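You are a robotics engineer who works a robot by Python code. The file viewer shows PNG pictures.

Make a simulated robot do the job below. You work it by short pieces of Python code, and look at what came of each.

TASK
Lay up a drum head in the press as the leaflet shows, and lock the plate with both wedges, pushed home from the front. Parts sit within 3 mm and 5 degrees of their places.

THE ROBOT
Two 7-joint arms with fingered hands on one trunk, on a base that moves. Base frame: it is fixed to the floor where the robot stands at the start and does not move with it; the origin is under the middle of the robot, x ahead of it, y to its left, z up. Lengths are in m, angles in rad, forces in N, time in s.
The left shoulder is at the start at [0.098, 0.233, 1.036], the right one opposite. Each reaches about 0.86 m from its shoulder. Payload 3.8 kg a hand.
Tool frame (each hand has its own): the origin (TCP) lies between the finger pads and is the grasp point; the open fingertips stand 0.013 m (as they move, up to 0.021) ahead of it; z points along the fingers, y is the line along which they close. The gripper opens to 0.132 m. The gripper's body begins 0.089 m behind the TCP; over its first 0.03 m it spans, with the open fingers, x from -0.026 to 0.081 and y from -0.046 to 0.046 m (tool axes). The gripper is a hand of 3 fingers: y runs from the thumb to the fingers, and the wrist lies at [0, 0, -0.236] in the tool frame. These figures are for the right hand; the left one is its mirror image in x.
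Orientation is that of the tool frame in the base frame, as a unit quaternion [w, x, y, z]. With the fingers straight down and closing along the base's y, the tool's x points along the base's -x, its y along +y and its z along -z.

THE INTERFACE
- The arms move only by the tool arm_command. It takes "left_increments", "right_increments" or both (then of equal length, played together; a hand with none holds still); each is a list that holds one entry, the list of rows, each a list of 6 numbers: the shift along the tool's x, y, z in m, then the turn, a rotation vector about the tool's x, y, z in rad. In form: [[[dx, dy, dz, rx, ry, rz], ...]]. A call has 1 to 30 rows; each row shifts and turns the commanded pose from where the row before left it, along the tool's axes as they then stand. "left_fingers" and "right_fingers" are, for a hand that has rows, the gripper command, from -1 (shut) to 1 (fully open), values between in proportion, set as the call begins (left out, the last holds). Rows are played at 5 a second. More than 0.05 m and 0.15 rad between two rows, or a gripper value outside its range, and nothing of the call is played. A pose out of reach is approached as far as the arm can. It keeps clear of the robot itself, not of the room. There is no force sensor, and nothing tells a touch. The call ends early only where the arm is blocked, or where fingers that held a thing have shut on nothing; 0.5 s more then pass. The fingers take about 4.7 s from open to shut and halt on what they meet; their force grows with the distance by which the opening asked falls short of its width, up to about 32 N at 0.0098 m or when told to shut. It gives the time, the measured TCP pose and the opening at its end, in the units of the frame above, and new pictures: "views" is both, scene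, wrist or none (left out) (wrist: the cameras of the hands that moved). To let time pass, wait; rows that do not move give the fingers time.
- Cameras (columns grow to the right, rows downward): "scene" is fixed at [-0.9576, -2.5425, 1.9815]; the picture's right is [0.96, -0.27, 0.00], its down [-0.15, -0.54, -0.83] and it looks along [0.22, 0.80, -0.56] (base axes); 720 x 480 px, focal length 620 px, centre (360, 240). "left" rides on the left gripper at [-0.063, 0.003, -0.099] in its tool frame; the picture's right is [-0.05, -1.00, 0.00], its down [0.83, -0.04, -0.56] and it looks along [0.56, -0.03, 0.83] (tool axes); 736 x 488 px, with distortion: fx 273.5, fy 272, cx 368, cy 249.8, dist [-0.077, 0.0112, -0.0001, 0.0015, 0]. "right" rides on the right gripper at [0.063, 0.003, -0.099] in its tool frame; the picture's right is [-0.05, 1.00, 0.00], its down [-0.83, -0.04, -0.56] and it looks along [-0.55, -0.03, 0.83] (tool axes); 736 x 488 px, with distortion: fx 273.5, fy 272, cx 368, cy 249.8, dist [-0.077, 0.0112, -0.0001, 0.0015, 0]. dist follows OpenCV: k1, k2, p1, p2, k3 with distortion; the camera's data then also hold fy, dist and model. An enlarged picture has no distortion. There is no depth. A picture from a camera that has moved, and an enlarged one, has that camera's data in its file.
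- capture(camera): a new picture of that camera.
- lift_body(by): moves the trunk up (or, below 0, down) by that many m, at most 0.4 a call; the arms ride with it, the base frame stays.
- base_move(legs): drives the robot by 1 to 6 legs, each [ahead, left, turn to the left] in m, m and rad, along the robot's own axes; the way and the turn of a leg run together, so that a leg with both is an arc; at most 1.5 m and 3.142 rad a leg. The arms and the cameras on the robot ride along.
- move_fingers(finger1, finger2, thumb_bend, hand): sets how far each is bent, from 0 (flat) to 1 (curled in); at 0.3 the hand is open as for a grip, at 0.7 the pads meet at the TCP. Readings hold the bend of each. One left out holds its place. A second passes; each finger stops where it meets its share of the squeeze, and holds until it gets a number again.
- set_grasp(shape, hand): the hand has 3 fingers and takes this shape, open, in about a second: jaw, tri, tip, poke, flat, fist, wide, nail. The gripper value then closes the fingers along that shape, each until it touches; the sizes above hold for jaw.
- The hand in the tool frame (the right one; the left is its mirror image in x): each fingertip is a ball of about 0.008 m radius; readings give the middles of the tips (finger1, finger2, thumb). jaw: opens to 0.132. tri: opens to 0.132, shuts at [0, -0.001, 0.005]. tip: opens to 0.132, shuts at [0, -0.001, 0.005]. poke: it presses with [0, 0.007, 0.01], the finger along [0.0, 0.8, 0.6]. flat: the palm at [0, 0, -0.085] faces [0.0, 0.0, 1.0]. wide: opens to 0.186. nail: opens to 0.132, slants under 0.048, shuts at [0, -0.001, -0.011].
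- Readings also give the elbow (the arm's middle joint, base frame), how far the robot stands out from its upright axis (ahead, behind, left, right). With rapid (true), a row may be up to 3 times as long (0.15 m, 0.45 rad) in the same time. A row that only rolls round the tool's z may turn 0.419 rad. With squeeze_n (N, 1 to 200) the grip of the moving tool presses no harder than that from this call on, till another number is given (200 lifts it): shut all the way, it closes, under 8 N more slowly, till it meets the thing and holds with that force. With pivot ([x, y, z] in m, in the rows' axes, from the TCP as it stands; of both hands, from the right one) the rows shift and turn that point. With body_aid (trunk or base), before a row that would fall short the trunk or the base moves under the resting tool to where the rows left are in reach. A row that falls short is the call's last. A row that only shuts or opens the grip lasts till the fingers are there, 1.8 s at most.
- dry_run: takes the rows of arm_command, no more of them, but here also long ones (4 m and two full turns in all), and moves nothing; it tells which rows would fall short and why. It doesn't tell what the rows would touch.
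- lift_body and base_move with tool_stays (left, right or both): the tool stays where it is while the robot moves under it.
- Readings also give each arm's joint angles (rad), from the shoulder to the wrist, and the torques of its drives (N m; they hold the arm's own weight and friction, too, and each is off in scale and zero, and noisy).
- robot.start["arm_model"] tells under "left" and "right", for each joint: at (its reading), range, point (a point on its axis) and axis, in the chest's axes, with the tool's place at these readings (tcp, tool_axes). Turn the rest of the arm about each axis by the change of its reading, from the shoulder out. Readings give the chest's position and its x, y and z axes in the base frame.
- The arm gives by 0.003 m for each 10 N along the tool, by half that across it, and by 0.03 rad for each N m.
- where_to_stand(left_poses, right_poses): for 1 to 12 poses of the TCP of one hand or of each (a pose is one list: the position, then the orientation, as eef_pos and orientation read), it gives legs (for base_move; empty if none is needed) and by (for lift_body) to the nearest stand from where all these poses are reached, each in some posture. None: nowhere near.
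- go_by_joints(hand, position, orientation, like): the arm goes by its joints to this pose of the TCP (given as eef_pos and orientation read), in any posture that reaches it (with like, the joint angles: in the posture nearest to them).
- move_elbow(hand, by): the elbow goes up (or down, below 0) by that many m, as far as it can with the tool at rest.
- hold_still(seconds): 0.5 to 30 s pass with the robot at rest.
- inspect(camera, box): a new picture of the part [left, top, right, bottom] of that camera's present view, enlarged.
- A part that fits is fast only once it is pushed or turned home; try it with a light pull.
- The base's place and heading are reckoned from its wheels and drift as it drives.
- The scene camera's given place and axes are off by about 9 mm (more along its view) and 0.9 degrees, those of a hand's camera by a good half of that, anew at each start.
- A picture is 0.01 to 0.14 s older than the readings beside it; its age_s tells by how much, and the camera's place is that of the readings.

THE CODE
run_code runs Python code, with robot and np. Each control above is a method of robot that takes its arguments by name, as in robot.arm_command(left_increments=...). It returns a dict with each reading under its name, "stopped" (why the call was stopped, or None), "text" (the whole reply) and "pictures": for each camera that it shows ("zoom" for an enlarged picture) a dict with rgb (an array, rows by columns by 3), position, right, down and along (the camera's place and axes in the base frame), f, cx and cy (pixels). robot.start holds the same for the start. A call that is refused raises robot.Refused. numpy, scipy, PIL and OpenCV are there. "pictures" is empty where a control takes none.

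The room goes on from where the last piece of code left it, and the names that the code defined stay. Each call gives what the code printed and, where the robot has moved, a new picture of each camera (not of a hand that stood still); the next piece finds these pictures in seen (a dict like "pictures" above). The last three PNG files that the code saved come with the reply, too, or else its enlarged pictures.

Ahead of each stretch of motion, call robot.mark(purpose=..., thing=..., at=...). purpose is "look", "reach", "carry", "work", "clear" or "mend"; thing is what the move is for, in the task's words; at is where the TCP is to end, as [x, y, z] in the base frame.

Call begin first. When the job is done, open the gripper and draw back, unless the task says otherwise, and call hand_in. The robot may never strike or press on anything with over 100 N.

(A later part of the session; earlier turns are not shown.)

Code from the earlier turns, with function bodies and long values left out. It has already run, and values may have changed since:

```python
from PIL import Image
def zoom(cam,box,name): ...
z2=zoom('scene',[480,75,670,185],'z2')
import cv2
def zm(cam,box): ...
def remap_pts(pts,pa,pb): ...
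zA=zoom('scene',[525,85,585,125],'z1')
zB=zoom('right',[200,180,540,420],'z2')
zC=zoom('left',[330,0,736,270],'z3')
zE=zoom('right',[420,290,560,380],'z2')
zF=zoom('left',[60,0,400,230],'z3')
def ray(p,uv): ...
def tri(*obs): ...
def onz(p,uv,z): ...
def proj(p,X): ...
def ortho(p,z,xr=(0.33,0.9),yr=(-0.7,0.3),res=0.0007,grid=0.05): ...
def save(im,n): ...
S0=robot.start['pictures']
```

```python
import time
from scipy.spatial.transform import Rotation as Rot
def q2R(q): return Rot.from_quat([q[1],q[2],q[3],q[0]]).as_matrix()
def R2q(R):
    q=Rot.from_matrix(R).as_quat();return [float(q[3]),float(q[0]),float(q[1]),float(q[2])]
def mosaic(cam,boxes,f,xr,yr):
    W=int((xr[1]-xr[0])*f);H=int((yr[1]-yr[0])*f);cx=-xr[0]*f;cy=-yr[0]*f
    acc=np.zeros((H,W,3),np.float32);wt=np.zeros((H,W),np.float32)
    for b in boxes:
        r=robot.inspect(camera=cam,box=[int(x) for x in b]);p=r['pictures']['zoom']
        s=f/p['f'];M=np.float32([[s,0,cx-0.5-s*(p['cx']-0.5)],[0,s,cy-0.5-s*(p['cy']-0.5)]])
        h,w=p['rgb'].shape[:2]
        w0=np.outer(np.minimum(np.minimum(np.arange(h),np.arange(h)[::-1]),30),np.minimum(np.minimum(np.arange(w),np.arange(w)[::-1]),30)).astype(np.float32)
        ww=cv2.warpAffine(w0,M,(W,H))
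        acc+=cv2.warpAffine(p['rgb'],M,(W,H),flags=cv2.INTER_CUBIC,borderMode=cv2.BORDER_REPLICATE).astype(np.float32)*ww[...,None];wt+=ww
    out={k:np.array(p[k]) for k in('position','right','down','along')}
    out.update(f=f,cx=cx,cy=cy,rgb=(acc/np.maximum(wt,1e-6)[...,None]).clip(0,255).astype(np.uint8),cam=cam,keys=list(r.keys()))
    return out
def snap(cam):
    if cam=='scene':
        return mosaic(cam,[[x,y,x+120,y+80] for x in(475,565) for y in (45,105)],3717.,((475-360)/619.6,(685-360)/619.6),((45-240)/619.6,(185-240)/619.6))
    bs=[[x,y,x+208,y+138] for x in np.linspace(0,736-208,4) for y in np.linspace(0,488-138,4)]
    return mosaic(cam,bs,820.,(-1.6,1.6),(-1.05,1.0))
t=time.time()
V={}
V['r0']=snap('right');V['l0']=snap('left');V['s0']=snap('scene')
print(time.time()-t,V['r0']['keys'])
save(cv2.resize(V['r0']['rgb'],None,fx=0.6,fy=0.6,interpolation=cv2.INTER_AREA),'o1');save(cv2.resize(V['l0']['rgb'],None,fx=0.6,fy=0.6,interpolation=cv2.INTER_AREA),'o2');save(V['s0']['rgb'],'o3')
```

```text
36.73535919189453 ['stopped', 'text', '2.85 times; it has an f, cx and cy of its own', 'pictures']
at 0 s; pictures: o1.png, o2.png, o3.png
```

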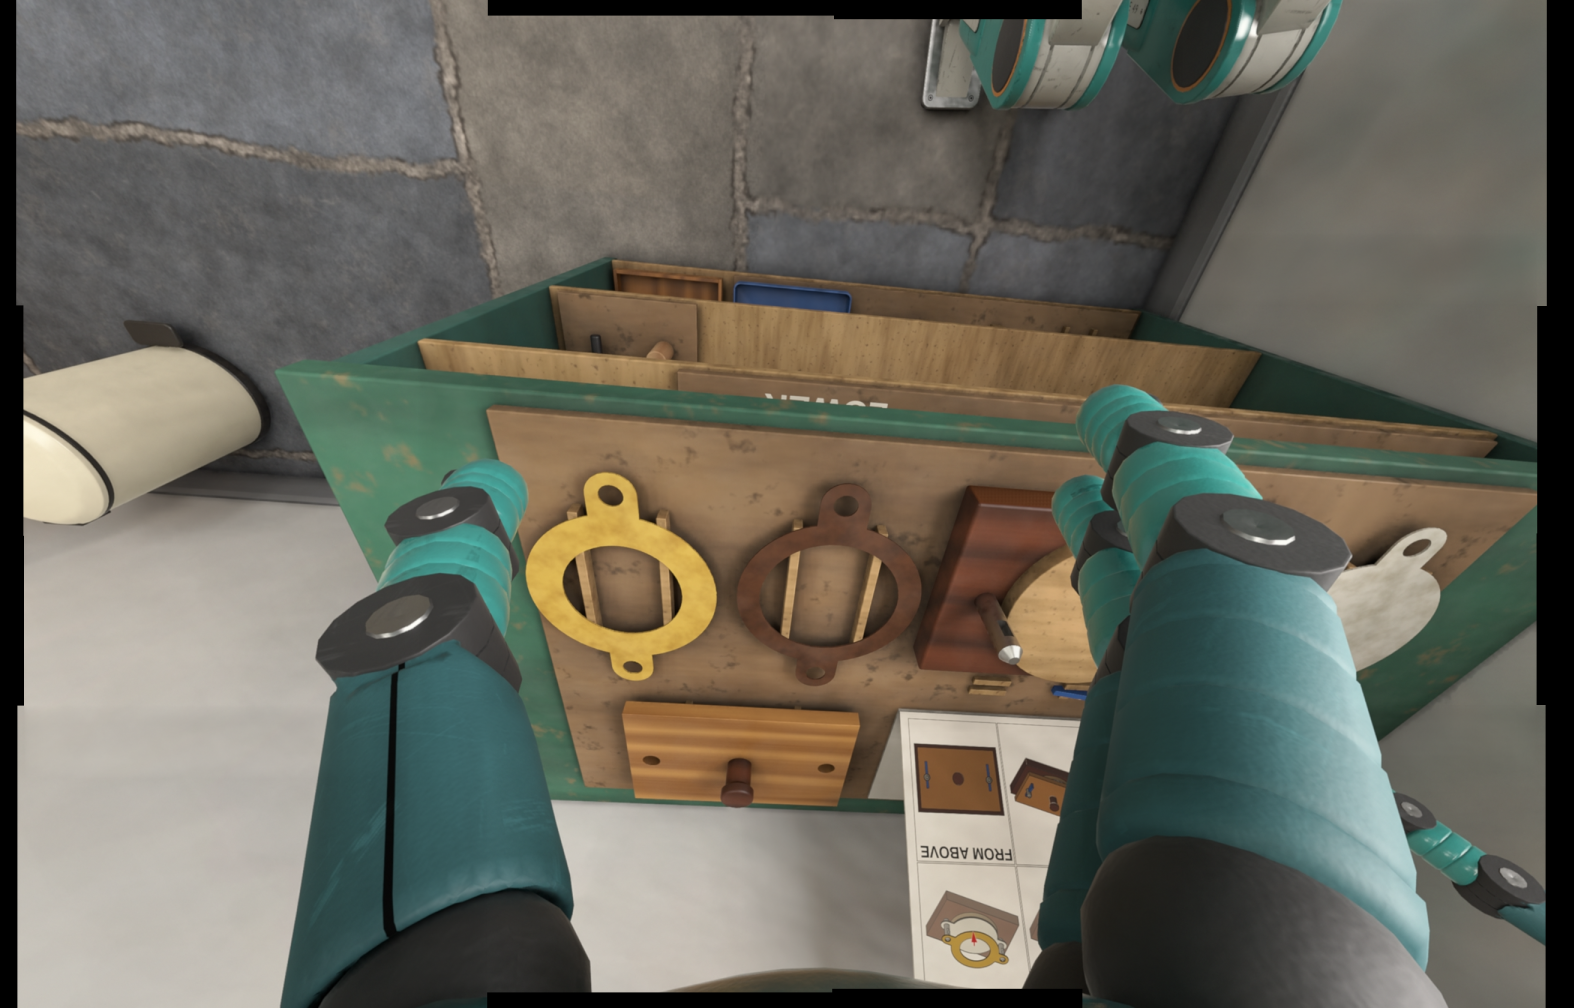

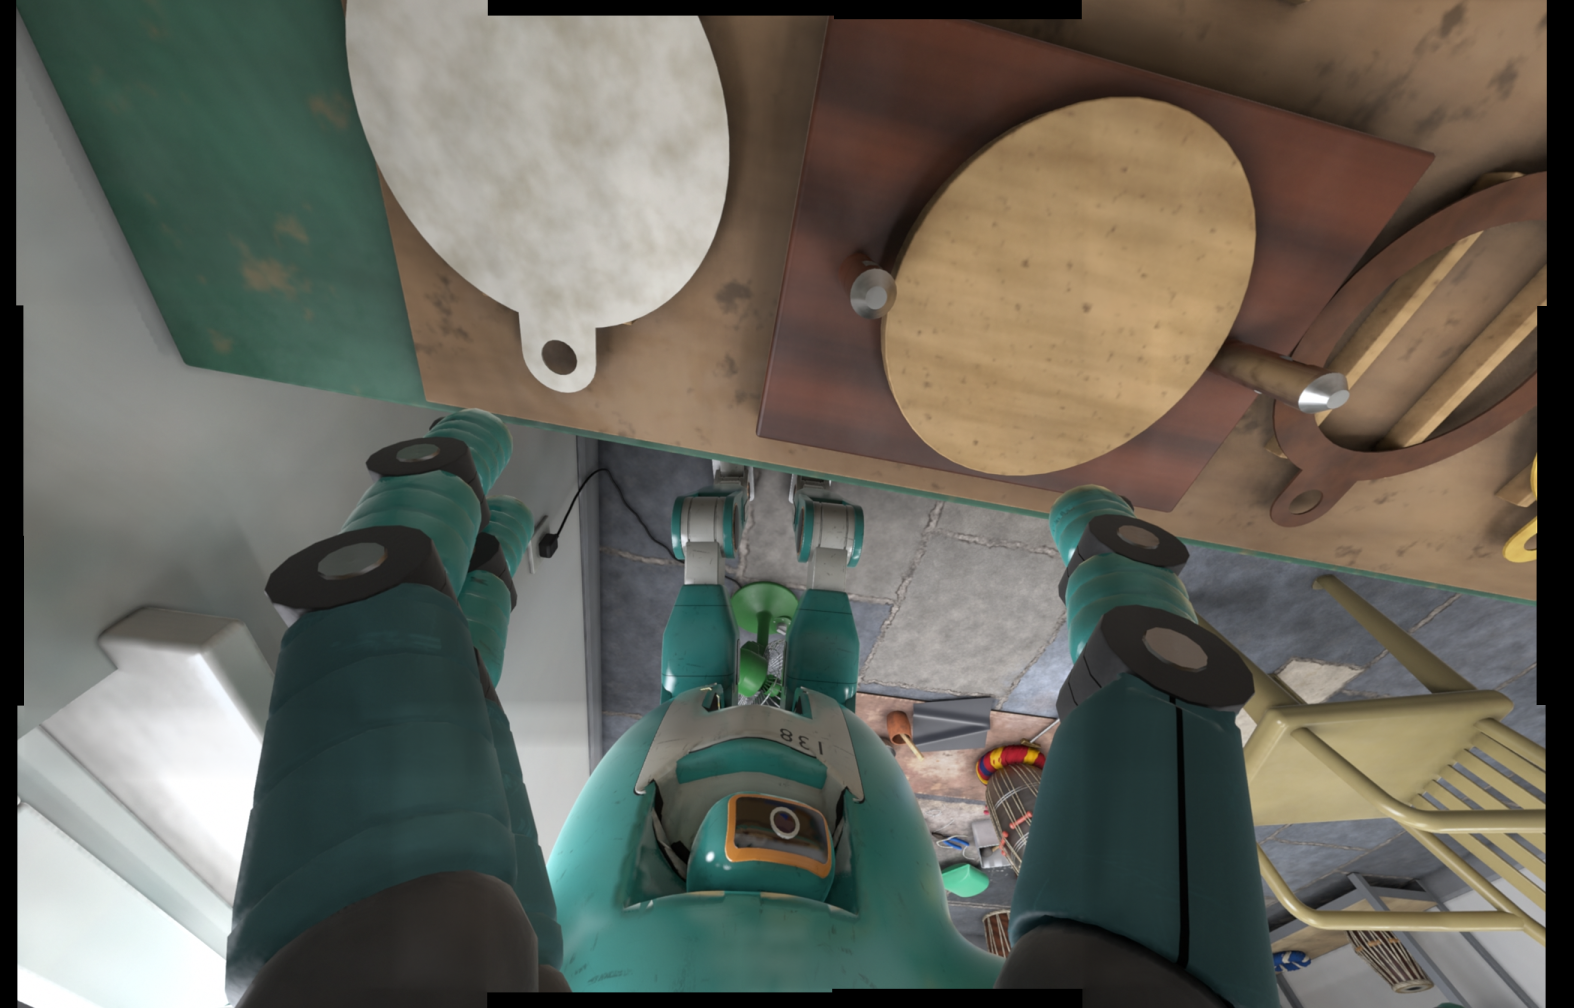

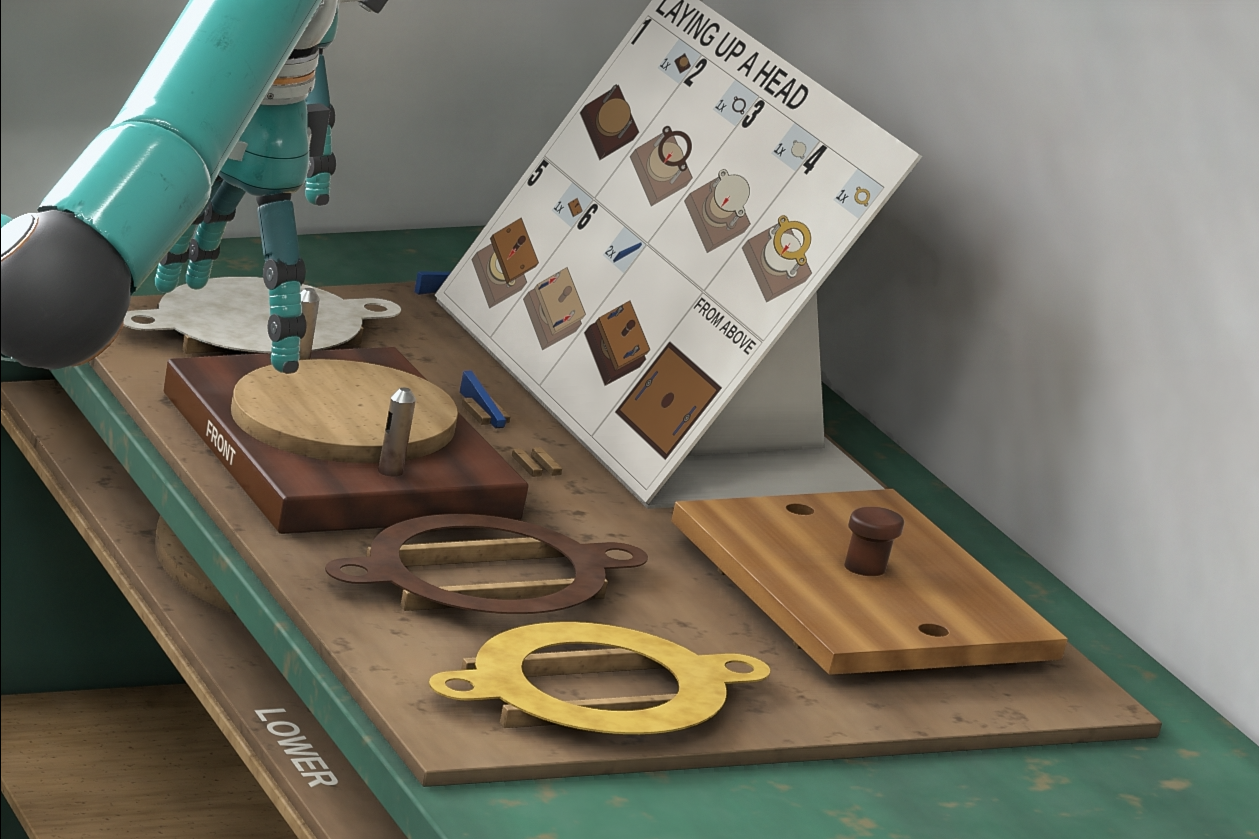

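```python
from scipy.optimize import least_squares
# parameters: name -> [value, prior mean, prior sigma]
P={}
def par(n,v,s): P[n]=[v,v,s]
for c,sp,sr in(('scene',0.012,0.012),('left',0.0035,0.006),('right',0.0035,0.006)):
    for i in range(3): par(f'{c}_t{i}',0,sp*(2 if i==2 and c=='scene' else 1.3 if i==2 else 1));par(f'{c}_r{i}',0,sr)
for n,v,s in [('px',.522,.05),('py',-.142,.05),('psi',-.145,.1),('zmat',.795,.05),('zpress',.823,.05),('zpad',.838,.05),('zpost',.889,.05),('h',.1,.02),('pa',.093,.02),('pb',.13,.02),('rpad',.083,.02),
 ('zring',.812,.05),('R',.08,.01),('rhole',.0095,.005),('rlug',.02,.005),('dark_ri',.06,.01),('yel_ri',.05,.01),('rtop',.004,.003),('rpost',.008,.003),('hcone',.008,.005),('th',.002,.001),
 ('dark_x',.513,.05),('dark_y',-.373,.05),('dark_a',-.145,.1),('yel_x',.492,.05),('yel_y',-.552,.05),('yel_a',-.145,.1),('skin_x',.583,.05),('skin_y',.098,.05),('skin_a',-.145,.1),
 ('pl_x',.74,.05),('pl_y',-.48,.05),('pl_a',-.145,.1),('zpl',.825,.05),('pla',.085,.02),('plb',.125,.02),('plr',.0095,.005),
 ('mu0',-.11,.05),('mu1',.36,.1),('mv0',-.5,.1),('mv1',.33,.1),('mat_a',0,.003)]: par(n,v,s)
def Rz(a): c,s=np.cos(a),np.sin(a);return np.array([[c,-s,0],[s,c,0],[0,0,1.]])
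def vals(): return {k:v[0] for k,v in P.items()}
def B(T,u,v,z): return np.array([T['px'],T['py'],0])+Rz(T['psi'])@np.array([u,v,z])
def toB(T,X): return Rz(-T['psi'])@(np.array(X)-[T['px'],T['py'],0])
def O(T,n,u,v,z): return np.array([T[n+'_x'],T[n+'_y'],0])+Rz(T[n+'_a'])@np.array([u,v,z])
def addview(k):
    if V[k]['cam']!='scene':
        for i in range(3): par(f'{k}_t{i}',0,0.0004);par(f'{k}_r{i}',0,0.0012)
def cor(p,T=None,k=None,cam=None):
    T=T or vals();c=cam or p['cam'];R=np.c_[p['right'],p['down'],p['along']];U,_,Vt=np.linalg.svd(R);R=U@Vt
    t=np.array([T[f'{c}_t{i}']+T.get(f'{k}_t{i}',0) for i in range(3)]);r=np.array([T[f'{c}_r{i}']+T.get(f'{k}_r{i}',0) for i in range(3)])
    R2=R@cv2.Rodrigues(r.astype(float))[0];q=dict(p);q.update(position=np.array(p['position'])+R@t,right=R2[:,0],down=R2[:,1],along=R2[:,2]);return q
def C(k,T=None): return cor(V[k],T,k)
PT={'yn':lambda T:O(T,'yel',-T['h'],0,T['zring']),'yf':lambda T:O(T,'yel',T['h'],0,T['zring']),
'dn':lambda T:O(T,'dark',-T['h'],0,T['zring']),'df':lambda T:O(T,'dark',T['h'],0,T['zring']),
'sn':lambda T:O(T,'skin',-T['h'],0,T['zring']),'sf':lambda T:O(T,'skin',T['h'],0,T['zring']),
'plR':lambda T:O(T,'pl',0,-T['h'],T['zpl']),'plL':lambda T:O(T,'pl',0,T['h'],T['zpl']),
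'postR':lambda T:B(T,0,-T['h'],T['zpost']),'postL':lambda T:B(T,0,T['h'],T['zpost'])}
for a,sa in(('f',-1),('b',1)):
  for b,sb in(('r',-1),('l',1)):
    PT['pt'+a+b]=lambda T,sa=sa,sb=sb:B(T,sa*T['pa'],sb*T['pb'],T['zpress'])
    PT['pb'+a+b]=lambda T,sa=sa,sb=sb:B(T,sa*T['pa'],sb*T['pb'],T['zmat'])
    PT['pl'+a+b]=lambda T,sa=sa,sb=sb:O(T,'pl',sa*T['pla'],sb*T['plb'],T['zpl'])
    PT['m'+a+b]=lambda T,sa=sa,sb=sb:B(T,*(Rz(T['mat_a'])@[T['mu0' if sa<0 else 'mu1'],T['mv0' if sb<0 else 'mv1'],T['zmat']]))
OBS=[]
def addobs(k,s,d,sig=2.5):
    for n,uv in d.items(): OBS.append((k,n,np.array(uv)/s,sig))
addview('r0');addview('l0')
addobs('r0',.6,dict(yn=(610,495),yf=(632.5,666.5),dn=(846,506),df=(816.5,672),sn=(1417,547),plR=(651.5,760.5),plL=(826,768.5),postR=(1012,658.5),ptfr=(977,504),ptbr=(921,667),pbfr=(969,487),mfr=(488,411),mbr=(584,786),plfr=(623,714),plfl=(859,725),plbr=(635,797),plbl=(838,805)))
addobs('l0',.6,dict(sn=(559.5,357),postL=(876,297),postR=(1338,398),ptbr=(1434,155),ptfr=(1171,511),ptfl=(759,436),mfl=(426,401),dn=(1305,502)))
addobs('s0',1,dict(yn=(459,684),yf=(739,666),dn=(352,571),df=(619,554),sn=(144,319),sf=(376,307),plL=(799,509),plR=(933,630),postR=(404,389),postL=(309,289),ptfr=(285,499),ptbr=(528,485),ptfl=(169,359),ptbl=(396,347),pbfr=(279,532),pbbr=(522,518),mfr=(425,771),mbr=(1161,722),plfl=(676,503),plfr=(834,653),plbr=(1068,639),plbl=(895,489)),1.5)
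EDG=[]  # (view, curve fn, t values, measured uv, normals, sigma)
def resid(x,names):
    T=vals();T.update(zip(names,x));cs={};r=[]
    def cc(k):
        if k not in cs: cs[k]=C(k,T)
        return cs[k]
    for k,n,uv,s in OBS: r.append((proj(cc(k),PT[n](T))[0]-uv)/s)
    for k,nm,fn,ts,uv,nr,s in EDG:
        e=((proj(cc(k),fn(T,ts))-uv)*nr).sum(1)
        r.append(np.sign(e)*np.sqrt(np.log1p(e*e))/s)
    r.append([(T[n]-P[n][1])/P[n][2] for n in names]);return np.concatenate(r)
def solve(show=True,names=None):
    names=names or list(P);s=least_squares(resid,[P[n][0] for n in names],args=(names,),x_scale=[min(P[n][2],0.003) for n in names],max_nfev=25)
    sd=np.sqrt(np.diag(np.linalg.inv(s.jac.T@s.jac)))
    for n,v in zip(names,s.x):P[n][0]=v
    if show: print('cost',s.cost,len(s.fun));print('; '.join(f'{n} {v:.4f}±{e*1000:.1f}' for n,v,e in zip(names,s.x,sd) if n.split('_')[0] not in V))
solve()
T=vals()
print([(k,n,np.round(proj(C(k),PT[n](T))[0]-uv,1).tolist()) for k,n,uv,s in OBS])
```

```text
cost 12.72570092176287 166
scene_t0 -0.0055±9.0; scene_r0 -0.0066±1.9; scene_t1 0.0027±7.2; scene_r1 -0.0025±2.9; scene_t2 0.0233±17.0; scene_r2 0.0003±2.5; left_t0 -0.0012±2.9; left_r0 0.0051±3.6; left_t1 -0.0007±2.9; left_r1 -0.0014±3.7; left_t2 0.0006±3.1; left_r2 -0.0062±3.5; right_t0 -0.0016±2.8; right_r0 0.0044±3.4; right_t1 0.0007±2.8; right_r1 0.0000±3.2; right_t2 -0.0018±3.1; right_r2 0.0028±3.1; px 0.5236±2.9; py -0.1421±2.7; psi -0.1395±3.5; zmat 0.7912±3.5; zpress 0.8185±3.4; zpad 0.8380±50.0; zpost 0.8847±3.2; h 0.1006±0.7; pa 0.0939±0.6; pb 0.1339±0.9; rpad 0.0830±20.0; zring 0.8053±3.5; R 0.0800±10.0; rhole 0.0095±5.0; rlug 0.0200±5.0; dark_ri 0.0600±10.0; yel_ri 0.0500±10.0; rtop 0.0040±3.0; rpost 0.0080±3.0; hcone 0.0080±5.0; th 0.0020±1.0; dark_x 0.5158±3.0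; dark_y -0.3742±2.9; dark_a -0.1381±8.3; yel_x 0.4967±3.1; yel_y -0.5571±3.4; yel_a -0.1363±8.0; skin_x 0.5837±3.3; skin_y 0.1042±3.8; skin_a -0.1313±15.1; pl_x 0.7541±3.9; pl_y -0.4797±3.3; pl_a -0.1387±4.9; zpl 0.8183±3.5; pla 0.0850±0.8; plb 0.1250±1.0; plr 0.0095±5.0; mu0 -0.1243±1.2; mu1 0.3937±2.9; mv0 -0.5026±3.3; mv1 0.3399±2.9; mat_a -0.0015±2.0
[('r0', 'yn', [0.8, 0.2]), ('r0', 'yf', [1.7, 0.1]), ('r0', 'dn', [-0.2, -1.4]), ('r0', 'df', [-0.8, 0.9]), ('r0', 'sn', [-0.5, 1.2]), ('r0', 'plR', [0.0, -1.6]), ('r0', 'plL', [0.4, -1.3]), ('r0', 'postR', [1.6, 1.3]), ('r0', 'ptfr', [2.5, -0.2]), ('r0', 'ptbr', [-1.4, 1.8]), ('r0', 'pbfr', [-2.6, -2.0]), ('r0', 'mfr', [-2.2, 0.8]), ('r0', 'mbr', [1.4, 0.4]), ('r0', 'plfr', [-0.8, -1.6]), ('r0', 'plfl', [0.2, 0.2]), ('r0', 'plbr', [1.9, 0.1]), ('r0', 'plbl', [-2.1, 1.2]), ('l0', 'sn', [-0.5, 1.5]), ('l0', 'postL', [1.0, 0.8]), ('l0', 'postR', [-0.3, -0.2]), ('l0', 'ptbr', [0.6, -0.1]), ('l0', 'ptfr', [-1.5, -0.8]), ('l0', 'ptfl', [-0.8, -1.4]), ('l0', 'mfl', [0.0, -0.1]), ('l0', 'dn', [0.5, -0.4]), ('s0', 'yn', [-0.5, 1.4]), ('s0', 'yf', [0.4, 1.1]), ('s0', 'dn', [0.2, -1.2]), ('s0', 'df', [-0.4, -0.3]), ('s0', 'sn', [-0.4, 0.1]), ('s0', 'sf', [0.9, -0.8]), ('s0', 'plL', [1.4, 0.0]), ('s0', 'plR', [0.8, 0.2]), ('s0', 'postR', [0.8, 0.7]), ('s0', 'postL', [0.6, 0.6]), ('s0', 'ptfr', [-0.4, -0.6]), ('s0', 'ptbr', [-0.2, -0.6]), ('s0', 'ptfl', [0.2, 0.6]), ('s0', 'ptbl', [-0.7, 0.6]), ('s0', 'pbfr', [0.2, 0.5]), ('s0', 'pbbr', [-1.0, 0.3]), ('s0', 'mfr', [-0.2, -1.1]), ('s0', 'mbr', [-0.1, -0.1]), ('s0', 'plfl', [-0.1, -1.3]), ('s0', 'plfr', [-0.3, 0.4]), ('s0', 'plbr', [-0.1, -0.5]), ('s0', 'plbl', [-1.2, -0.1])]
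at 0 s; pictures: none, as the robot has not moved
```

```python
def circ(c,r,ts,a=0): return np.c_[c[0]+r*np.cos(ts+a),c[1]+r*np.sin(ts+a),np.full(len(ts),c[2])]
CV={}  # name -> (fn, ts, normal sign (outward of material), group)
def A(a,b,n): return np.radians(np.linspace(a,b,n))
full=lambda n:A(0,360-360/n,n)
def radial(sign,an=None): return lambda T,ts:sign*np.c_[np.cos(ts+(T[an] if an else 0)),np.sin(ts+(T[an] if an else 0)),0*ts]
for n in('dark','yel','skin'):
    CV[n+'_o']=(lambda T,ts,n=n:circ(O(T,n,0,0,T['zring']),T['R'],ts,T[n+'_a']),np.r_[A(35,145,16),A(215,325,16)],radial(1,n+'_a'))
    if n!='skin': CV[n+'_i']=(lambda T,ts,n=n:circ(O(T,n,0,0,T['zring']),T[n+'_ri'],ts,T[n+'_a']),full(36),radial(-1,n+'_a'))
    for s,l in((1,'f'),(-1,'n')):
        CV[n+'_h'+l]=(lambda T,ts,n=n,s=s:circ(O(T,n,s*T['h'],0,T['zring']),T['rhole'],ts,T[n+'_a']),full(16),radial(-1,n+'_a'))
        CV[n+'_l'+l]=(lambda T,ts,n=n,s=s:circ(O(T,n,s*T['h'],0,T['zring']),T['rlug'],ts,T[n+'_a']),A(-85,85,12)+(0 if s>0 else np.pi),radial(1,n+'_a'))
CV['pad']=(lambda T,ts:circ(B(T,0,0,T['zpad']),T['rpad'],ts),full(60),radial(1))
for s,l in((1,'L'),(-1,'R')):
    CV['top'+l]=(lambda T,ts,s=s:circ(B(T,0,s*T['h'],T['zpost']),T['rtop'],ts),full(12),None)
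    CV['cone'+l]=(lambda T,ts,s=s:circ(B(T,0,s*T['h'],T['zpost']-T['hcone']),T['rpost'],ts),full(16),None)
    CV['pl_h'+l]=(lambda T,ts,s=s:circ(O(T,'pl',0,s*T['h'],T['zpl']),T['plr'],ts),full(14),None)
def line(a,b): return lambda T,ts:PT[a](T)+np.outer(ts,PT[b](T)-PT[a](T))
for nm,a,b,nv in(('press_f','ptfl','ptfr',(-1,0,0)),('press_b','ptbl','ptbr',(1,0,0)),('press_l','ptfl','ptbl',(0,1,0)),('press_r','ptfr','ptbr',(0,-1,0)),('mat_f','mfl','mfr',(-1,0,0)),('mat_r','mfr','mbr',(0,-1,0)),('mat_l','mfl','mbl',(0,1,0)),('mat_b','mbr','mbl',(1,0,0)),('pl_f','plfl','plfr',(-1,0,0)),('pl_b','plbl','plbr',(1,0,0)),('pl_l','plfl','plbl',(0,1,0)),('pl_r','plfr','plbr',(0,-1,0))):
    CV[nm]=(line(a,b),np.linspace(.03,.97,40 if nm[0]=='m' else 20),lambda T,ts,nv=nv:np.tile(Rz(T['psi'])@nv,(len(ts),1)))
from scipy.ndimage import map_coordinates,gaussian_filter1d
def teal(c): return (c[...,1]>c[...,0]*1.15+3)&(c[...,2]>c[...,0]*1.15+3)&(c[...,2]>c[...,1]*0.88)
def findedge(img,uv,nr,w,thr=1.6):
    out=[];ok=[];ss=np.arange(-w-4,w+4.01,.5);H,W=img.shape[:2]
    for p,n in zip(uv,nr):
        tg=np.array([-n[1],n[0]]);pts=p+ss[None,:,None]*n+np.arange(-2,3)[:,None,None]*tg-0.5
        if not np.isfinite(pts).all() or pts.min()<1 or pts[...,0].max()>W-2 or pts[...,1].max()>H-2: out.append(p);ok.append(False);continue
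        pr=cv2.remap(img,pts[...,0].astype(np.float32),pts[...,1].astype(np.float32),cv2.INTER_LINEAR).astype(float).mean(0)
        if teal(pr).any() or (pr.sum(1)==0).any(): out.append(p);ok.append(False);continue
        g=np.linalg.norm(gaussian_filter1d(pr,2,axis=0,order=1),axis=1)*2
        gw=(g*np.exp(-.5*(ss/(w*0.9))**2))[8:-8];i=int(np.argmax(gw))+8
        while 8<i<len(g)-9 and max(g[i-1],g[i+1])>g[i]: i+=1 if g[i+1]>g[i-1] else -1
        good=g[i]>thr and g[i]>=g[i-1] and g[i]>=g[i+1]
        d=0.5*(g[i-1]-g[i+1])/(g[i-1]-2*g[i]+g[i+1]-1e-9) if good else 0
        out.append(p+(ss[i]+d*.5)*n);ok.append(good)
    return np.array(out),np.array(ok)
def measure(k,names,w=6,sig=1.2,store=True):
    T=vals();c=C(k);res=[]
    for nm in names:
        fn,ts,nf=CV[nm];X=fn(T,ts);uv=proj(c,X);tg=proj(c,fn(T,ts+1e-3))-uv;tg/=np.linalg.norm(tg,axis=1,keepdims=True);nr=np.c_[-tg[:,1],tg[:,0]]
        m,ok=findedge(V[k]['rgb'],uv,nr,w);d=c['position']-X;ok&=(-d@c['along'])>0.02
        if nf is not None: ok&=(nf(T,ts)*d).sum(1)/np.abs(d[:,2])<(0.2 if nm[:3] in('dar','yel','ski') else 0.0)
        if ok.sum()>=3: res.append((k,nm,fn,ts[ok],m[ok],nr[ok],sig))
    if store: EDG[:]=[e for e in EDG if not(e[0]==k and e[1] in names)]+res
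    return res
def overlay(k,names=None,crop=None,scale=1,extra=()):
    T=vals();c=C(k);im=V[k]['rgb'];x0=y0=0
    if crop is not None: x0,y0,x1,y1=[max(0,int(a)) for a in crop];im=im[y0:y1,x0:x1]
    im=cv2.resize(im,None,fx=scale,fy=scale,interpolation=cv2.INTER_AREA if scale<1 else cv2.INTER_CUBIC)
    tf=lambda uv:np.clip(((uv-[x0,y0])*scale-.5)*16,-1e7,1e7).astype(np.int32)
    for nm in (names or []):
        fn,ts,_=CV[nm]
        for q in tf(proj(c,fn(T,np.linspace(ts[0],ts[-1],len(ts)*2)))): cv2.circle(im,tuple(map(int,q)),12,(0,255,0),-1,cv2.LINE_AA,4)
    for X in extra:
        for q in tf(proj(c,X)): cv2.circle(im,tuple(map(int,q)),14,(255,0,255),-1,cv2.LINE_AA,4)
    for kk,nm,fn,ts,uv,nr,s in EDG:
        if kk==k and names!=[]:
            e=((proj(c,fn(T,ts))-uv)*nr).sum(1)
            for q,ee in zip(tf(uv),e): cv2.circle(im,tuple(map(int,q)),24,(255,0,0) if abs(ee)>1.5 else (0,80,255),-1,cv2.LINE_AA,4)
    return im
def G(*pre): return [n for n in CV if n.startswith(pre)]
USE={'r0':G('dark','yel','topR','coneR','pl_','mat_f','mat_r','press_r','skin_hn','skin_ln','pad'),'l0':G('skin','pad','top','cone','press','mat_f','mat_l','dark'),'s0':G('dark','yel','skin','pad','topR','coneR','pl_','mat_b','mat_f','press_b','press_l')}
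for w in(12,6,4):
    for k in USE: measure(k,USE[k],w)
    solve(w==4)
save(overlay('r0',USE['r0'],(780,650,1900,1400),1.3),'o1');save(overlay('l0',USE['l0'],(500,0,2600,950),.75),'o2');save(overlay('s0',USE['s0']),'o3')
```

```text
cost 86.35436802250544 1084
scene_t0 -0.0129±8.3; scene_r0 -0.0078±0.6; scene_t1 -0.0021±5.3; scene_r1 0.0001±2.5; scene_t2 0.0231±16.0; scene_r2 0.0001±1.8; left_t0 -0.0011±2.9; left_r0 0.0061±1.4; left_t1 -0.0002±2.9; left_r1 -0.0012±2.0; left_t2 -0.0003±3.0; left_r2 -0.0091±2.7; right_t0 -0.0018±2.7; right_r0 0.0015±1.5; right_t1 0.0007±2.7; right_r1 0.0037±2.1; right_t2 0.0004±2.9; right_r2 0.0019±2.7; px 0.5241±2.8; py -0.1414±2.6; psi -0.1387±3.0; zmat 0.7925±3.3; zpress 0.8207±3.2; zpad 0.8351±3.1; zpost 0.8867±3.0; h 0.1003±0.6; pa 0.0946±0.6; pb 0.1343±0.8; rpad 0.0839±0.5; zring 0.8070±3.2; R 0.0823±0.5; rhole 0.0096±0.1; rlug 0.0201±0.2; dark_ri 0.0619±0.4; yel_ri 0.0518±0.3; rtop 0.0040±0.1; rpost 0.0090±0.1; hcone 0.0071±0.2; th 0.0020±1.0; dark_x 0.5170±2.8; dark_y -0.3733±2.6; dark_a -0.1385±3.3; yel_x 0.4980±2.8; yel_y -0.5549±3.1; yel_a -0.1383±3.3; skin_x 0.5835±3.1; skin_y 0.1032±3.3; skin_a -0.1389±3.3; pl_x 0.7558±3.6; pl_y -0.4774±3.0; pl_a -0.1384±3.3; zpl 0.8194±3.2; pla 0.0854±0.6; plb 0.1254±0.7; plr 0.0095±0.2; mu0 -0.1244±0.8; mu1 0.3961±2.4; mv0 -0.4999±3.0; mv1 0.3393±2.0; mat_a -0.0006±0.7
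at 0 s; pictures: o1.png, o2.png, o3.png
```

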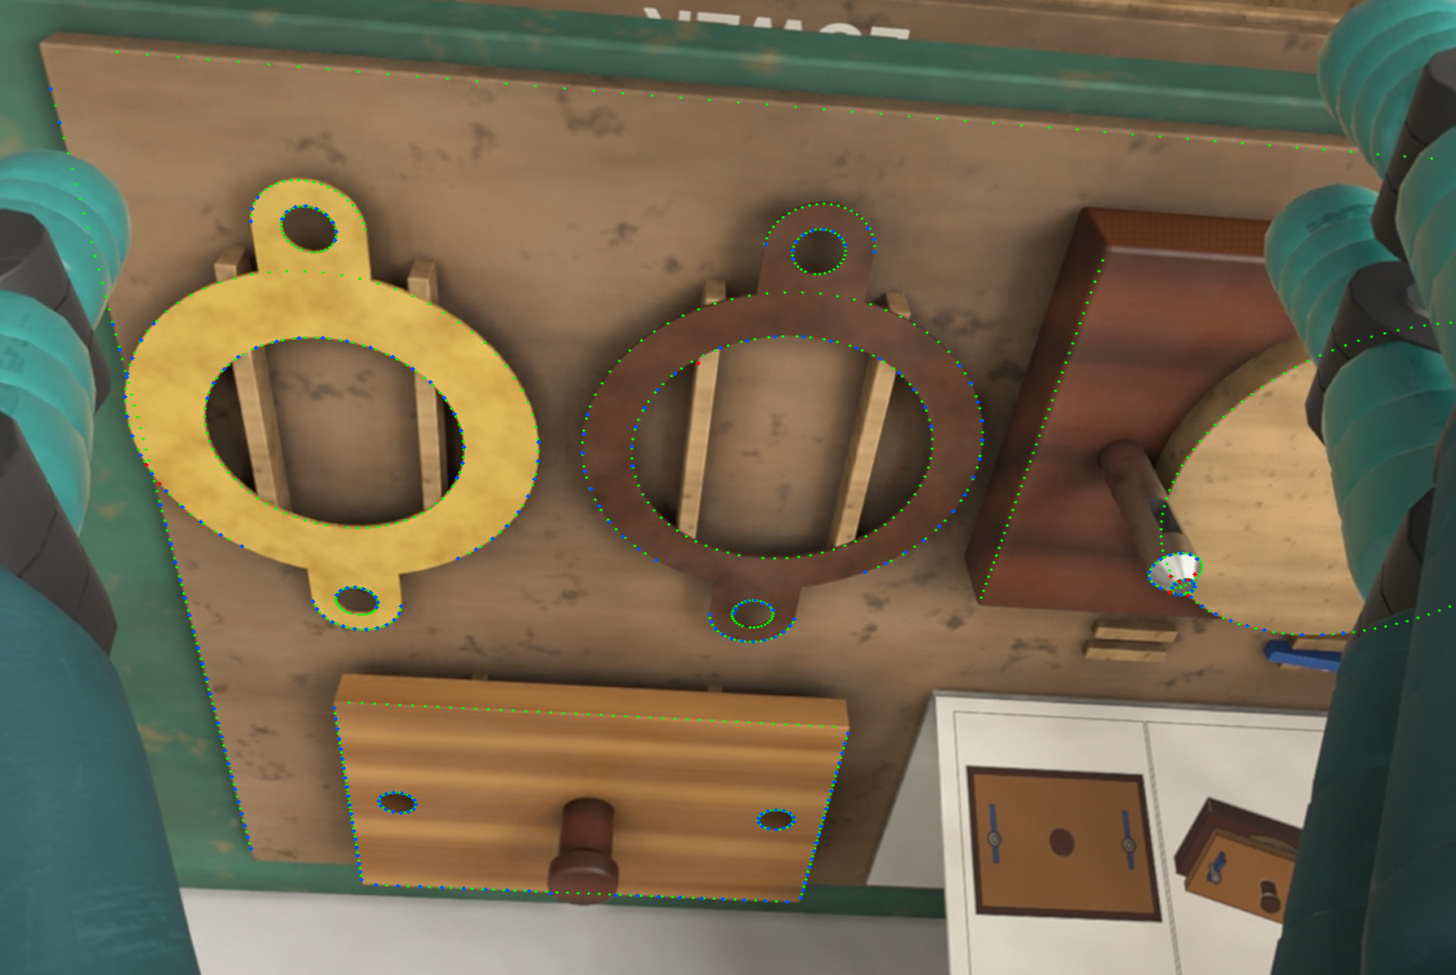

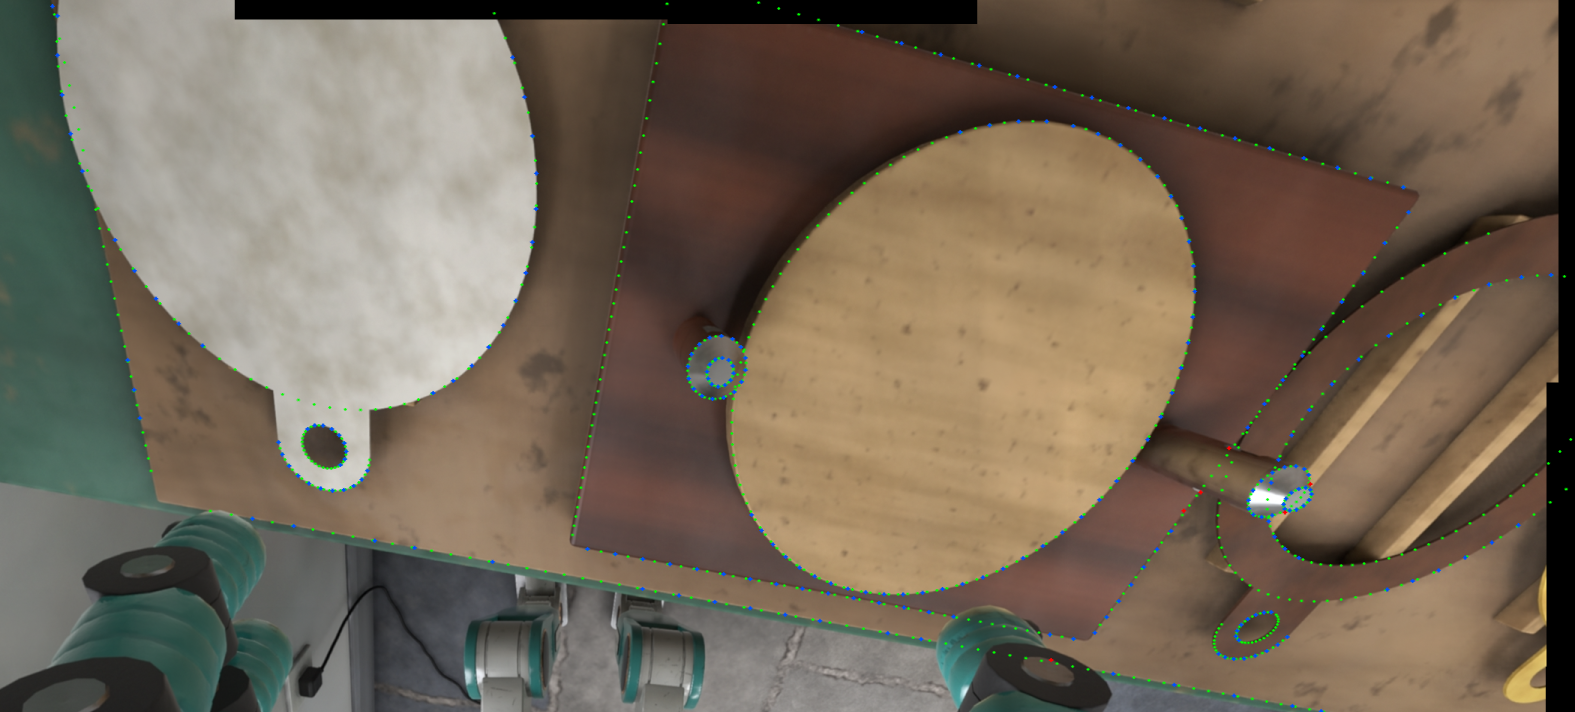

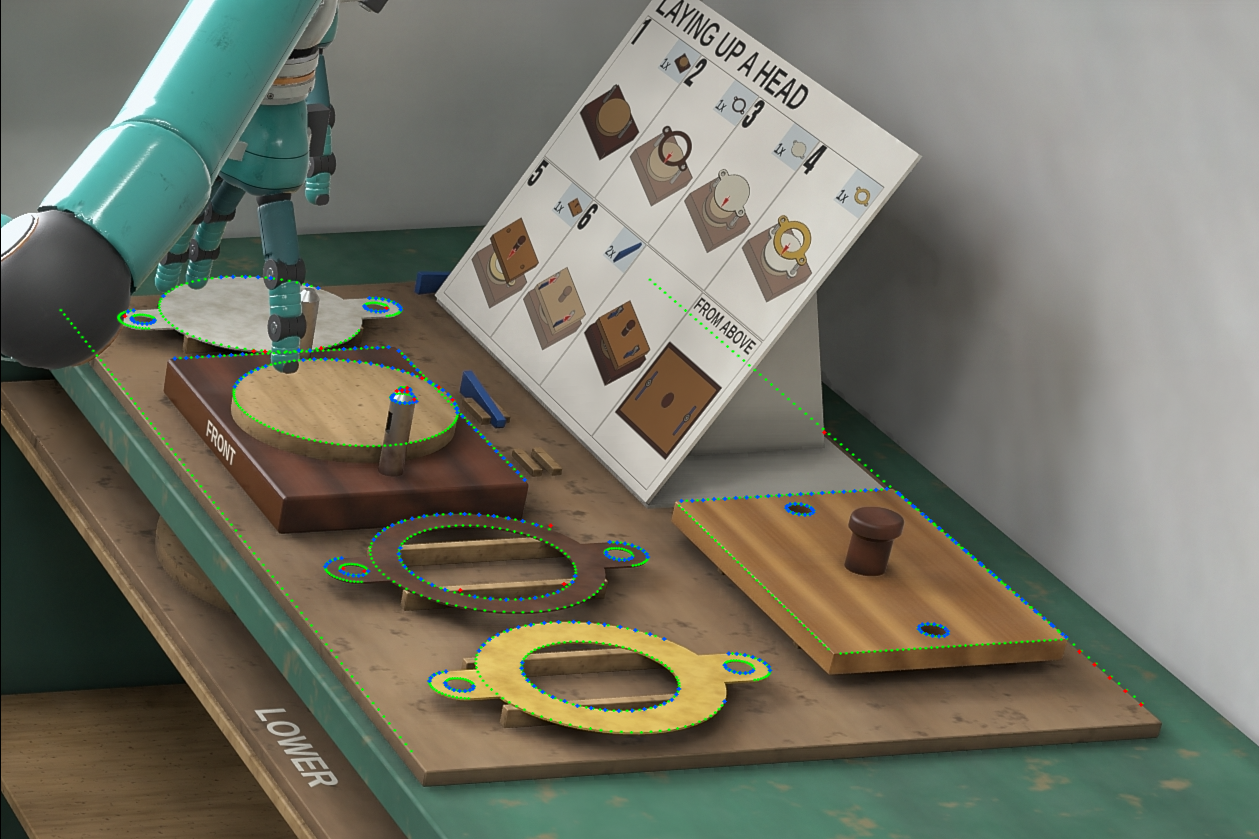

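```python
T=vals()
cA=cor(zA,cam='scene');cE=cor(zE,k='r0',cam='right');s0=C('s0');r0=C('r0');l0=C('l0')
def bb(x): return np.round(toB(vals(),x),4)
for n,uv in dict(w1_tip_bot_front=(390,377),w1_tip_bot_back=(409,375),w1_head_bot_front=(320,305),w2_head_bot_r=(238,109),w2_head_bot_l=(229,104),rail_bot=(362,369),rail2=(464,474),rail3=(503,472)).items():
    X=onz(cA,uv,T['zmat']);print(n,X,bb(X))
print('w1 tip top',tri((cA,(393,364)),(cE,(468,277))))
for n,uv in dict(leaf_br=(648,506),leaf_bl=(436,301)).items():
    X=onz(s0,uv,T['zmat']);print(n,X,bb(X))
def onplane(p,uv,X0,n):
    o,d=ray(p,uv);return o+d*((np.array(X0)-o)@n)/(d@n)
U=Rz(T['psi'])[:,0];Vv=Rz(T['psi'])[:,1]
print('leaf top r',bb(onplane(s0,(920,156),onz(s0,(648,506),T['zmat']),Vv)))
print('w1 head top',bb(onplane(cA,(326,263),onz(cA,(320,305),T['zmat']),Vv)),'tip top',bb(onplane(cA,(393,364),onz(cA,(390,377),T['zmat']),Vv)))
print('w2 head top',bb(onplane(cA,(243,70),onz(cA,(238,109),T['zmat']),Vv)))
kc=O(T,'pl',0,0,0)
for n,uv in dict(capl=(849,521),capr=(904,520),captop=(877,517),steml=(846,565),stemr=(886,565)).items(): print(n,bb(onplane(s0,uv,kc,Vv)))
for n in('dark','yel','skin','pl'): print(n,bb(O(T,n,0,0,0)))
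print('robot',bb([0,0,0]))
sc=cor(S0['scene'],cam='scene')
print('knee',onplane(sc,(448,203),[0,-.13,0],np.array([0,1,0])),'belly',[onplane(sc,uv,[0,-.1,0],np.array([0,1,0])) for uv in((448,118),(432,148),(452,70))],'toe',onz(sc,(434,269),0))
def Rt(phi): return Rz(np.radians(phi))@np.diag([-1.,1,-1])
def pose(p,R): return [float(x) for x in p]+R2q(R)
ps=np.degrees(T['psi'])
rp=[pose(O(T,'dark',0,0,.807),Rt(ps+45)),pose(B(T,0,0,.9),Rt(ps+135)),pose(O(T,'yel',0,0,.807),Rt(ps+45)),pose(O(T,'pl',0,0,.84),Rt(ps+135)),pose(O(T,'pl',0,0,.93),Rt(ps+135))]
lp=[pose(O(T,'skin',0,0,.807),Rt(ps+45)),pose(B(T,0,0,.9),Rt(ps-45)),pose(B(T,.19,.3,.81),Rt(ps)),pose(B(T,-.08,.1,.87),Rt(ps)),pose(B(T,-.08,-.1,.87),Rt(ps))]
print(robot.where_to_stand(left_poses=lp,right_poses=rp)['text'])
```

```text
w1_tip_bot_front [ 0.6676 -0.1315  0.7925] [0.1407 0.0296 0.7925]
w1_tip_bot_back [ 0.6758 -0.1318  0.7925] [0.1489 0.0305 0.7925]
w1_head_bot_front [ 0.6779 -0.06    0.7925] [0.1411 0.1019 0.7925]
w2_head_bot_r [0.7525 0.1379 0.7925] [0.1877 0.3082 0.7925]
w2_head_bot_l [0.7517 0.144  0.7925] [0.186  0.3142 0.7925]
rail_bot [ 0.661  -0.1216  0.7925] [0.1329 0.0386 0.7925]
rail2 [ 0.6468 -0.2215  0.7925] [ 0.1326 -0.0623  0.7925]
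rail3 [ 0.6622 -0.2238  0.7925] [ 0.1482 -0.0625  0.7925]
w1 tip top (array([ 0.6653, -0.1353,  0.7999]), [0.0001, 0.0001])
leaf_br [ 0.703  -0.2923  0.7925] [ 0.1981 -0.1246  0.7925]
leaf_bl [0.7588 0.1205 0.7925] [0.1962 0.2919 0.7925]
leaf top r [ 0.347  -0.1246  1.0555]
w1 head top [0.1403 0.1019 0.8104] tip top [0.1409 0.0296 0.798 ]
w2 head top [0.1868 0.3082 0.8098]
capl [ 0.2548 -0.3007  0.8569]
capr [ 0.2964 -0.3007  0.8552]
captop [ 0.2752 -0.3007  0.8587]
steml [ 0.261  -0.3007  0.8225]
stemr [ 0.2917 -0.3007  0.8206]
dark [ 0.0251 -0.2306  0.    ]
yel [ 0.0314 -0.4131  0.    ]
skin [0.025  0.2505 0.    ]
pl [ 0.2759 -0.3007  0.    ]
robot [-0.5386  0.0676  0.    ]
knee [ 0.1478 -0.13    0.3994] belly [array([ 0.1224, -0.1   ,  0.8346]), array([ 0.0551, -0.1   ,  0.6939]), array([ 0.1218, -0.1   ,  1.0565])] toe [ 0.105  -0.1262  0.    ]
legs: None
by: None
at 0 s; pictures: scene
```

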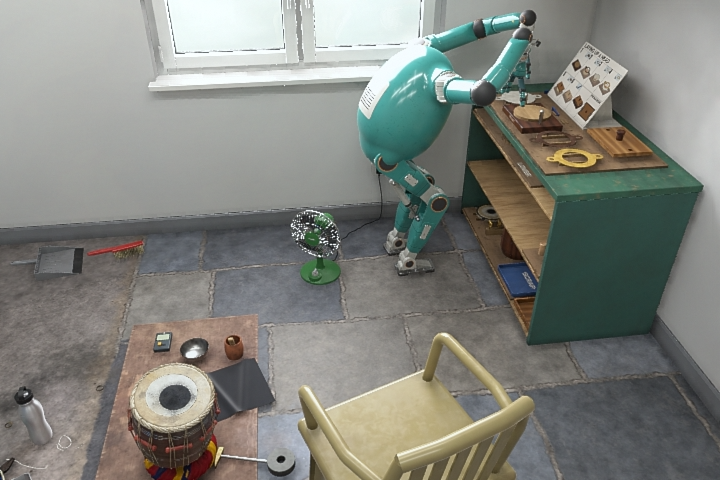

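```python
AM=robot.start['arm_model']
st=dict(robot.start)
def chest(s=None):
    s=s or st;return np.array(s['chest position']),np.array(s['chest axes']).T
def fk(h,q,ch=None):
    m=AM[h];R=np.eye(3);t=np.zeros(3);pts=[];axs=[]
    for i in range(7):
        a=np.array(m['axis'][i]);a/=np.linalg.norm(a);p=np.array(m['point'][i]);pts.append(R@p+t);axs.append(R@a)
        Ri=cv2.Rodrigues(a*(q[i]-m['at'][i]))[0];t=t+R@(p-Ri@p);R=R@Ri
    cp,cR=ch or chest()
    return cp+cR@(R@m['tcp']+t),cR@R@np.array(m['tool_axes']).T,cp+np.array(pts)@cR.T,np.array(axs)@cR.T
def ik(h,p,R,q0,ch=None,it=60,mid=0.05):
    rg=np.array(AM[h]['range']);q=np.array(q0,float);c=rg.mean(1);hw=(rg[:,1]-rg[:,0])/2
    for k in range(it):
        x,Rr,pts,ax=fk(h,q,ch);e=np.r_[p-x,0.3*cv2.Rodrigues(R@Rr.T)[0].ravel()]
        J=np.r_[np.cross(ax,x-pts).T,0.3*ax.T];free=np.ones(7)
        for _ in range(3):
            Jf=J*free;Jp=Jf.T@np.linalg.inv(Jf@Jf.T+1e-4*np.eye(6));dq=Jp@e
            if k<it-10: dq+=(np.diag(free)-Jp@Jf)@(-mid*4*((q-c)/hw)**7*free)
            hit=((q+dq>rg[:,1])&(q>=rg[:,1]-1e-6))|((q+dq<rg[:,0])&(q<=rg[:,0]+1e-6))
            if not hit.any():break
            free[hit]=0
        q=np.clip(q+dq*min(1,0.3/(np.abs(dq).max()+1e-9)),rg[:,0],rg[:,1])
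    return q,np.linalg.norm(e),pts[3]
for h in('left','right'): print(fk(h,st[h+'_joint angles'])[:3])
def chest_at(dx,dy,a,dz=0):
    cp,cR=chest(robot.start);return Rz(a)@cp+[dx,dy,dz],Rz(a)@cR
for base in((0,0,0),(0.1,-0.05,-.139),(0.15,-0.07,-.139)):
  print(base)
  for h,pl in(('right',rp),('left',lp)):
    q=st[h+'_joint angles']
    for p in pl:
        q,e,el=ik(h,np.array(p[:3]),q2R(p[3:]),q,chest_at(*base));print(h,np.round(p[:3],3),np.round(q,2),round(e,4),np.round(el,2))
```

```text
(array([ 0.5064, -0.0116,  0.9883]), array([[-1.    , -0.0005,  0.0017],
       [-0.0005,  1.    , -0.0017],
       [-0.0017, -0.0017, -0.9999]]), array([[ 0.0674,  0.1742,  1.0163],
       [ 0.0972,  0.2333,  1.0358],
       [ 0.1908,  0.2466,  1.0565],
       [ 0.4109,  0.2499,  1.1143],
       [ 0.4603,  0.1723,  1.1527],
       [ 0.506 , -0.0113,  1.2246],
       [ 0.5061, -0.0114,  1.1696]]))
(array([ 0.2699, -0.3962,  1.0328]), array([[-1.    , -0.002 , -0.0013],
       [-0.0019,  1.    , -0.0006],
       [ 0.0013, -0.0005, -1.    ]]), array([[ 0.0674, -0.1736,  1.0163],
       [ 0.0573, -0.2401,  1.0319],
       [ 0.0504, -0.3338,  1.0546],
       [ 0.0566, -0.5496,  1.1268],
       [ 0.1318, -0.516 ,  1.1831],
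       [ 0.2702, -0.3961,  1.2691],
       [ 0.2701, -0.3962,  1.2141]]))
(0, 0, 0)
right [ 0.517 -0.373  0.807] [-0.58  2.33  0.87  1.59 -1.13  1.18  1.38] 0.0 [ 0.25 -0.47  1.14]
right [ 0.524 -0.141  0.9  ] [-0.7   2.57  1.45  1.6  -1.19  1.44  0.37] 0.061 [ 0.32 -0.42  1.12]
right [ 0.498 -0.555  0.807] [-0.52  2.19  0.61  1.24 -0.98  1.21  0.83] 0.0 [ 0.22 -0.5   1.13]
right [ 0.756 -0.477  0.84 ] [-1.15  2.57  1.73  0.62 -1.46  1.36 -0.63] 0.1247 [ 0.32 -0.43  1.08]
right [ 0.756 -0.477  0.93 ] [-1.    2.57  1.73  0.58 -1.49  1.49 -0.66] 0.125 [ 0.32 -0.42  1.11]
left [0.584 0.103 0.807] [ 2.13  0.89 -1.5   1.45 -1.41  1.45  0.09] 0.0 [0.4  0.34 1.08]
left [ 0.524 -0.141  0.9  ] [ 2.44  0.28 -1.5   0.97 -1.21  1.57 -1.3 ] 0.0 [0.39 0.13 1.13]
left [0.754 0.129 0.81 ] [ 2.15  0.38 -1.6   0.15 -1.27  1.54 -1.48] 0.0403 [0.42 0.22 1.05]
left [ 0.459 -0.031  0.87 ] [ 2.38 -0.1  -1.54  0.03 -1.25  1.95 -1.06] 0.1336 [0.34 0.02 1.07]
left [ 0.431 -0.229  0.87 ] [ 2.51 -0.39 -1.44  0.03 -1.26  1.75 -0.75] 0.0367 [ 0.27 -0.04  1.07]
(0.1, -0.05, -0.139)
right [ 0.517 -0.373  0.807] [-0.57  2.37  1.    1.94 -1.24  1.16  1.67] 0.0 [ 0.3  -0.54  1.15]
right [ 0.524 -0.141  0.9  ] [-0.88  2.57  1.82  1.93 -1.32  1.48  0.69] 0.1146 [ 0.34 -0.49  1.17]
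right [ 0.498 -0.555  0.807] [-0.42  2.07  0.74  1.71 -1.23  1.25  1.15] 0.0 [ 0.21 -0.59  1.13]
right [ 0.756 -0.477  0.84 ] [-0.99  2.57  1.55  1.   -1.34  1.35 -0.45] 0.0876 [ 0.35 -0.52  1.07]
right [ 0.756 -0.477  0.93 ] [-0.86  2.57  1.55  0.94 -1.32  1.5  -0.48] 0.0874 [ 0.36 -0.51  1.1 ]
left [0.584 0.103 0.807] [ 1.95  1.4  -1.35  2.1  -1.47  1.45  0.36] 0.0 [0.47 0.38 1.08]
left [ 0.524 -0.141  0.9  ] [ 2.39  0.72 -1.43  1.77 -1.24  1.51 -0.8 ] 0.0 [0.53 0.16 1.15]
left [0.754 0.129 0.81 ] [ 2.1   1.15 -1.57  1.32 -1.35  1.43 -0.97] 0.0 [0.52 0.31 1.08]
left [ 0.459 -0.031  0.87 ] [ 2.31  1.03 -1.4   2.29 -1.28  1.44  0.17] 0.0 [0.52 0.26 1.14]
left [ 0.431 -0.229  0.87 ] [ 2.41  0.4  -1.4   1.72 -1.29  1.46  0.25] 0.0 [0.52 0.06 1.13]
(0.15, -0.07, -0.139)
right [ 0.517 -0.373  0.807] [-0.5   2.3   0.98  2.16 -1.3   1.16  1.83] 0.0 [ 0.32 -0.57  1.16]
right [ 0.524 -0.141  0.9  ] [-0.84  2.57  1.82  2.07 -1.28  1.44  0.83] 0.1089 [ 0.39 -0.51  1.17]
right [ 0.498 -0.555  0.807] [-0.39  1.88  0.82  1.94 -1.37  1.36  1.28] 0.0 [ 0.21 -0.63  1.1 ]
right [ 0.756 -0.477  0.84 ] [-0.95  2.57  1.46  1.02 -1.27  1.4  -0.39] 0.0661 [ 0.41 -0.54  1.08]
right [ 0.756 -0.477  0.93 ] [-0.8   2.57  1.46  0.95 -1.24  1.56 -0.42] 0.0655 [ 0.41 -0.53  1.11]
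left [0.584 0.103 0.807] [ 1.86  1.51 -1.26  2.3  -1.47  1.45  0.44] 0.0 [0.49 0.39 1.07]
left [ 0.524 -0.141  0.9  ] [ 2.39  0.76 -1.38  1.97 -1.23  1.5  -0.63] 0.0 [0.58 0.15 1.15]
left [0.754 0.129 0.81 ] [ 2.07  1.32 -1.54  1.6  -1.39  1.42 -0.85] 0.0 [0.54 0.33 1.09]
left [ 0.459 -0.031  0.87 ] [ 2.3   1.04 -1.33  2.46 -1.26  1.44  0.34] 0.0 [0.57 0.24 1.14]
left [ 0.431 -0.229  0.87 ] [ 2.41  0.4  -1.36  1.89 -1.29  1.46  0.43] 0.0 [0.57 0.04 1.13]
at 0 s; pictures: none, as the robot has not moved
```

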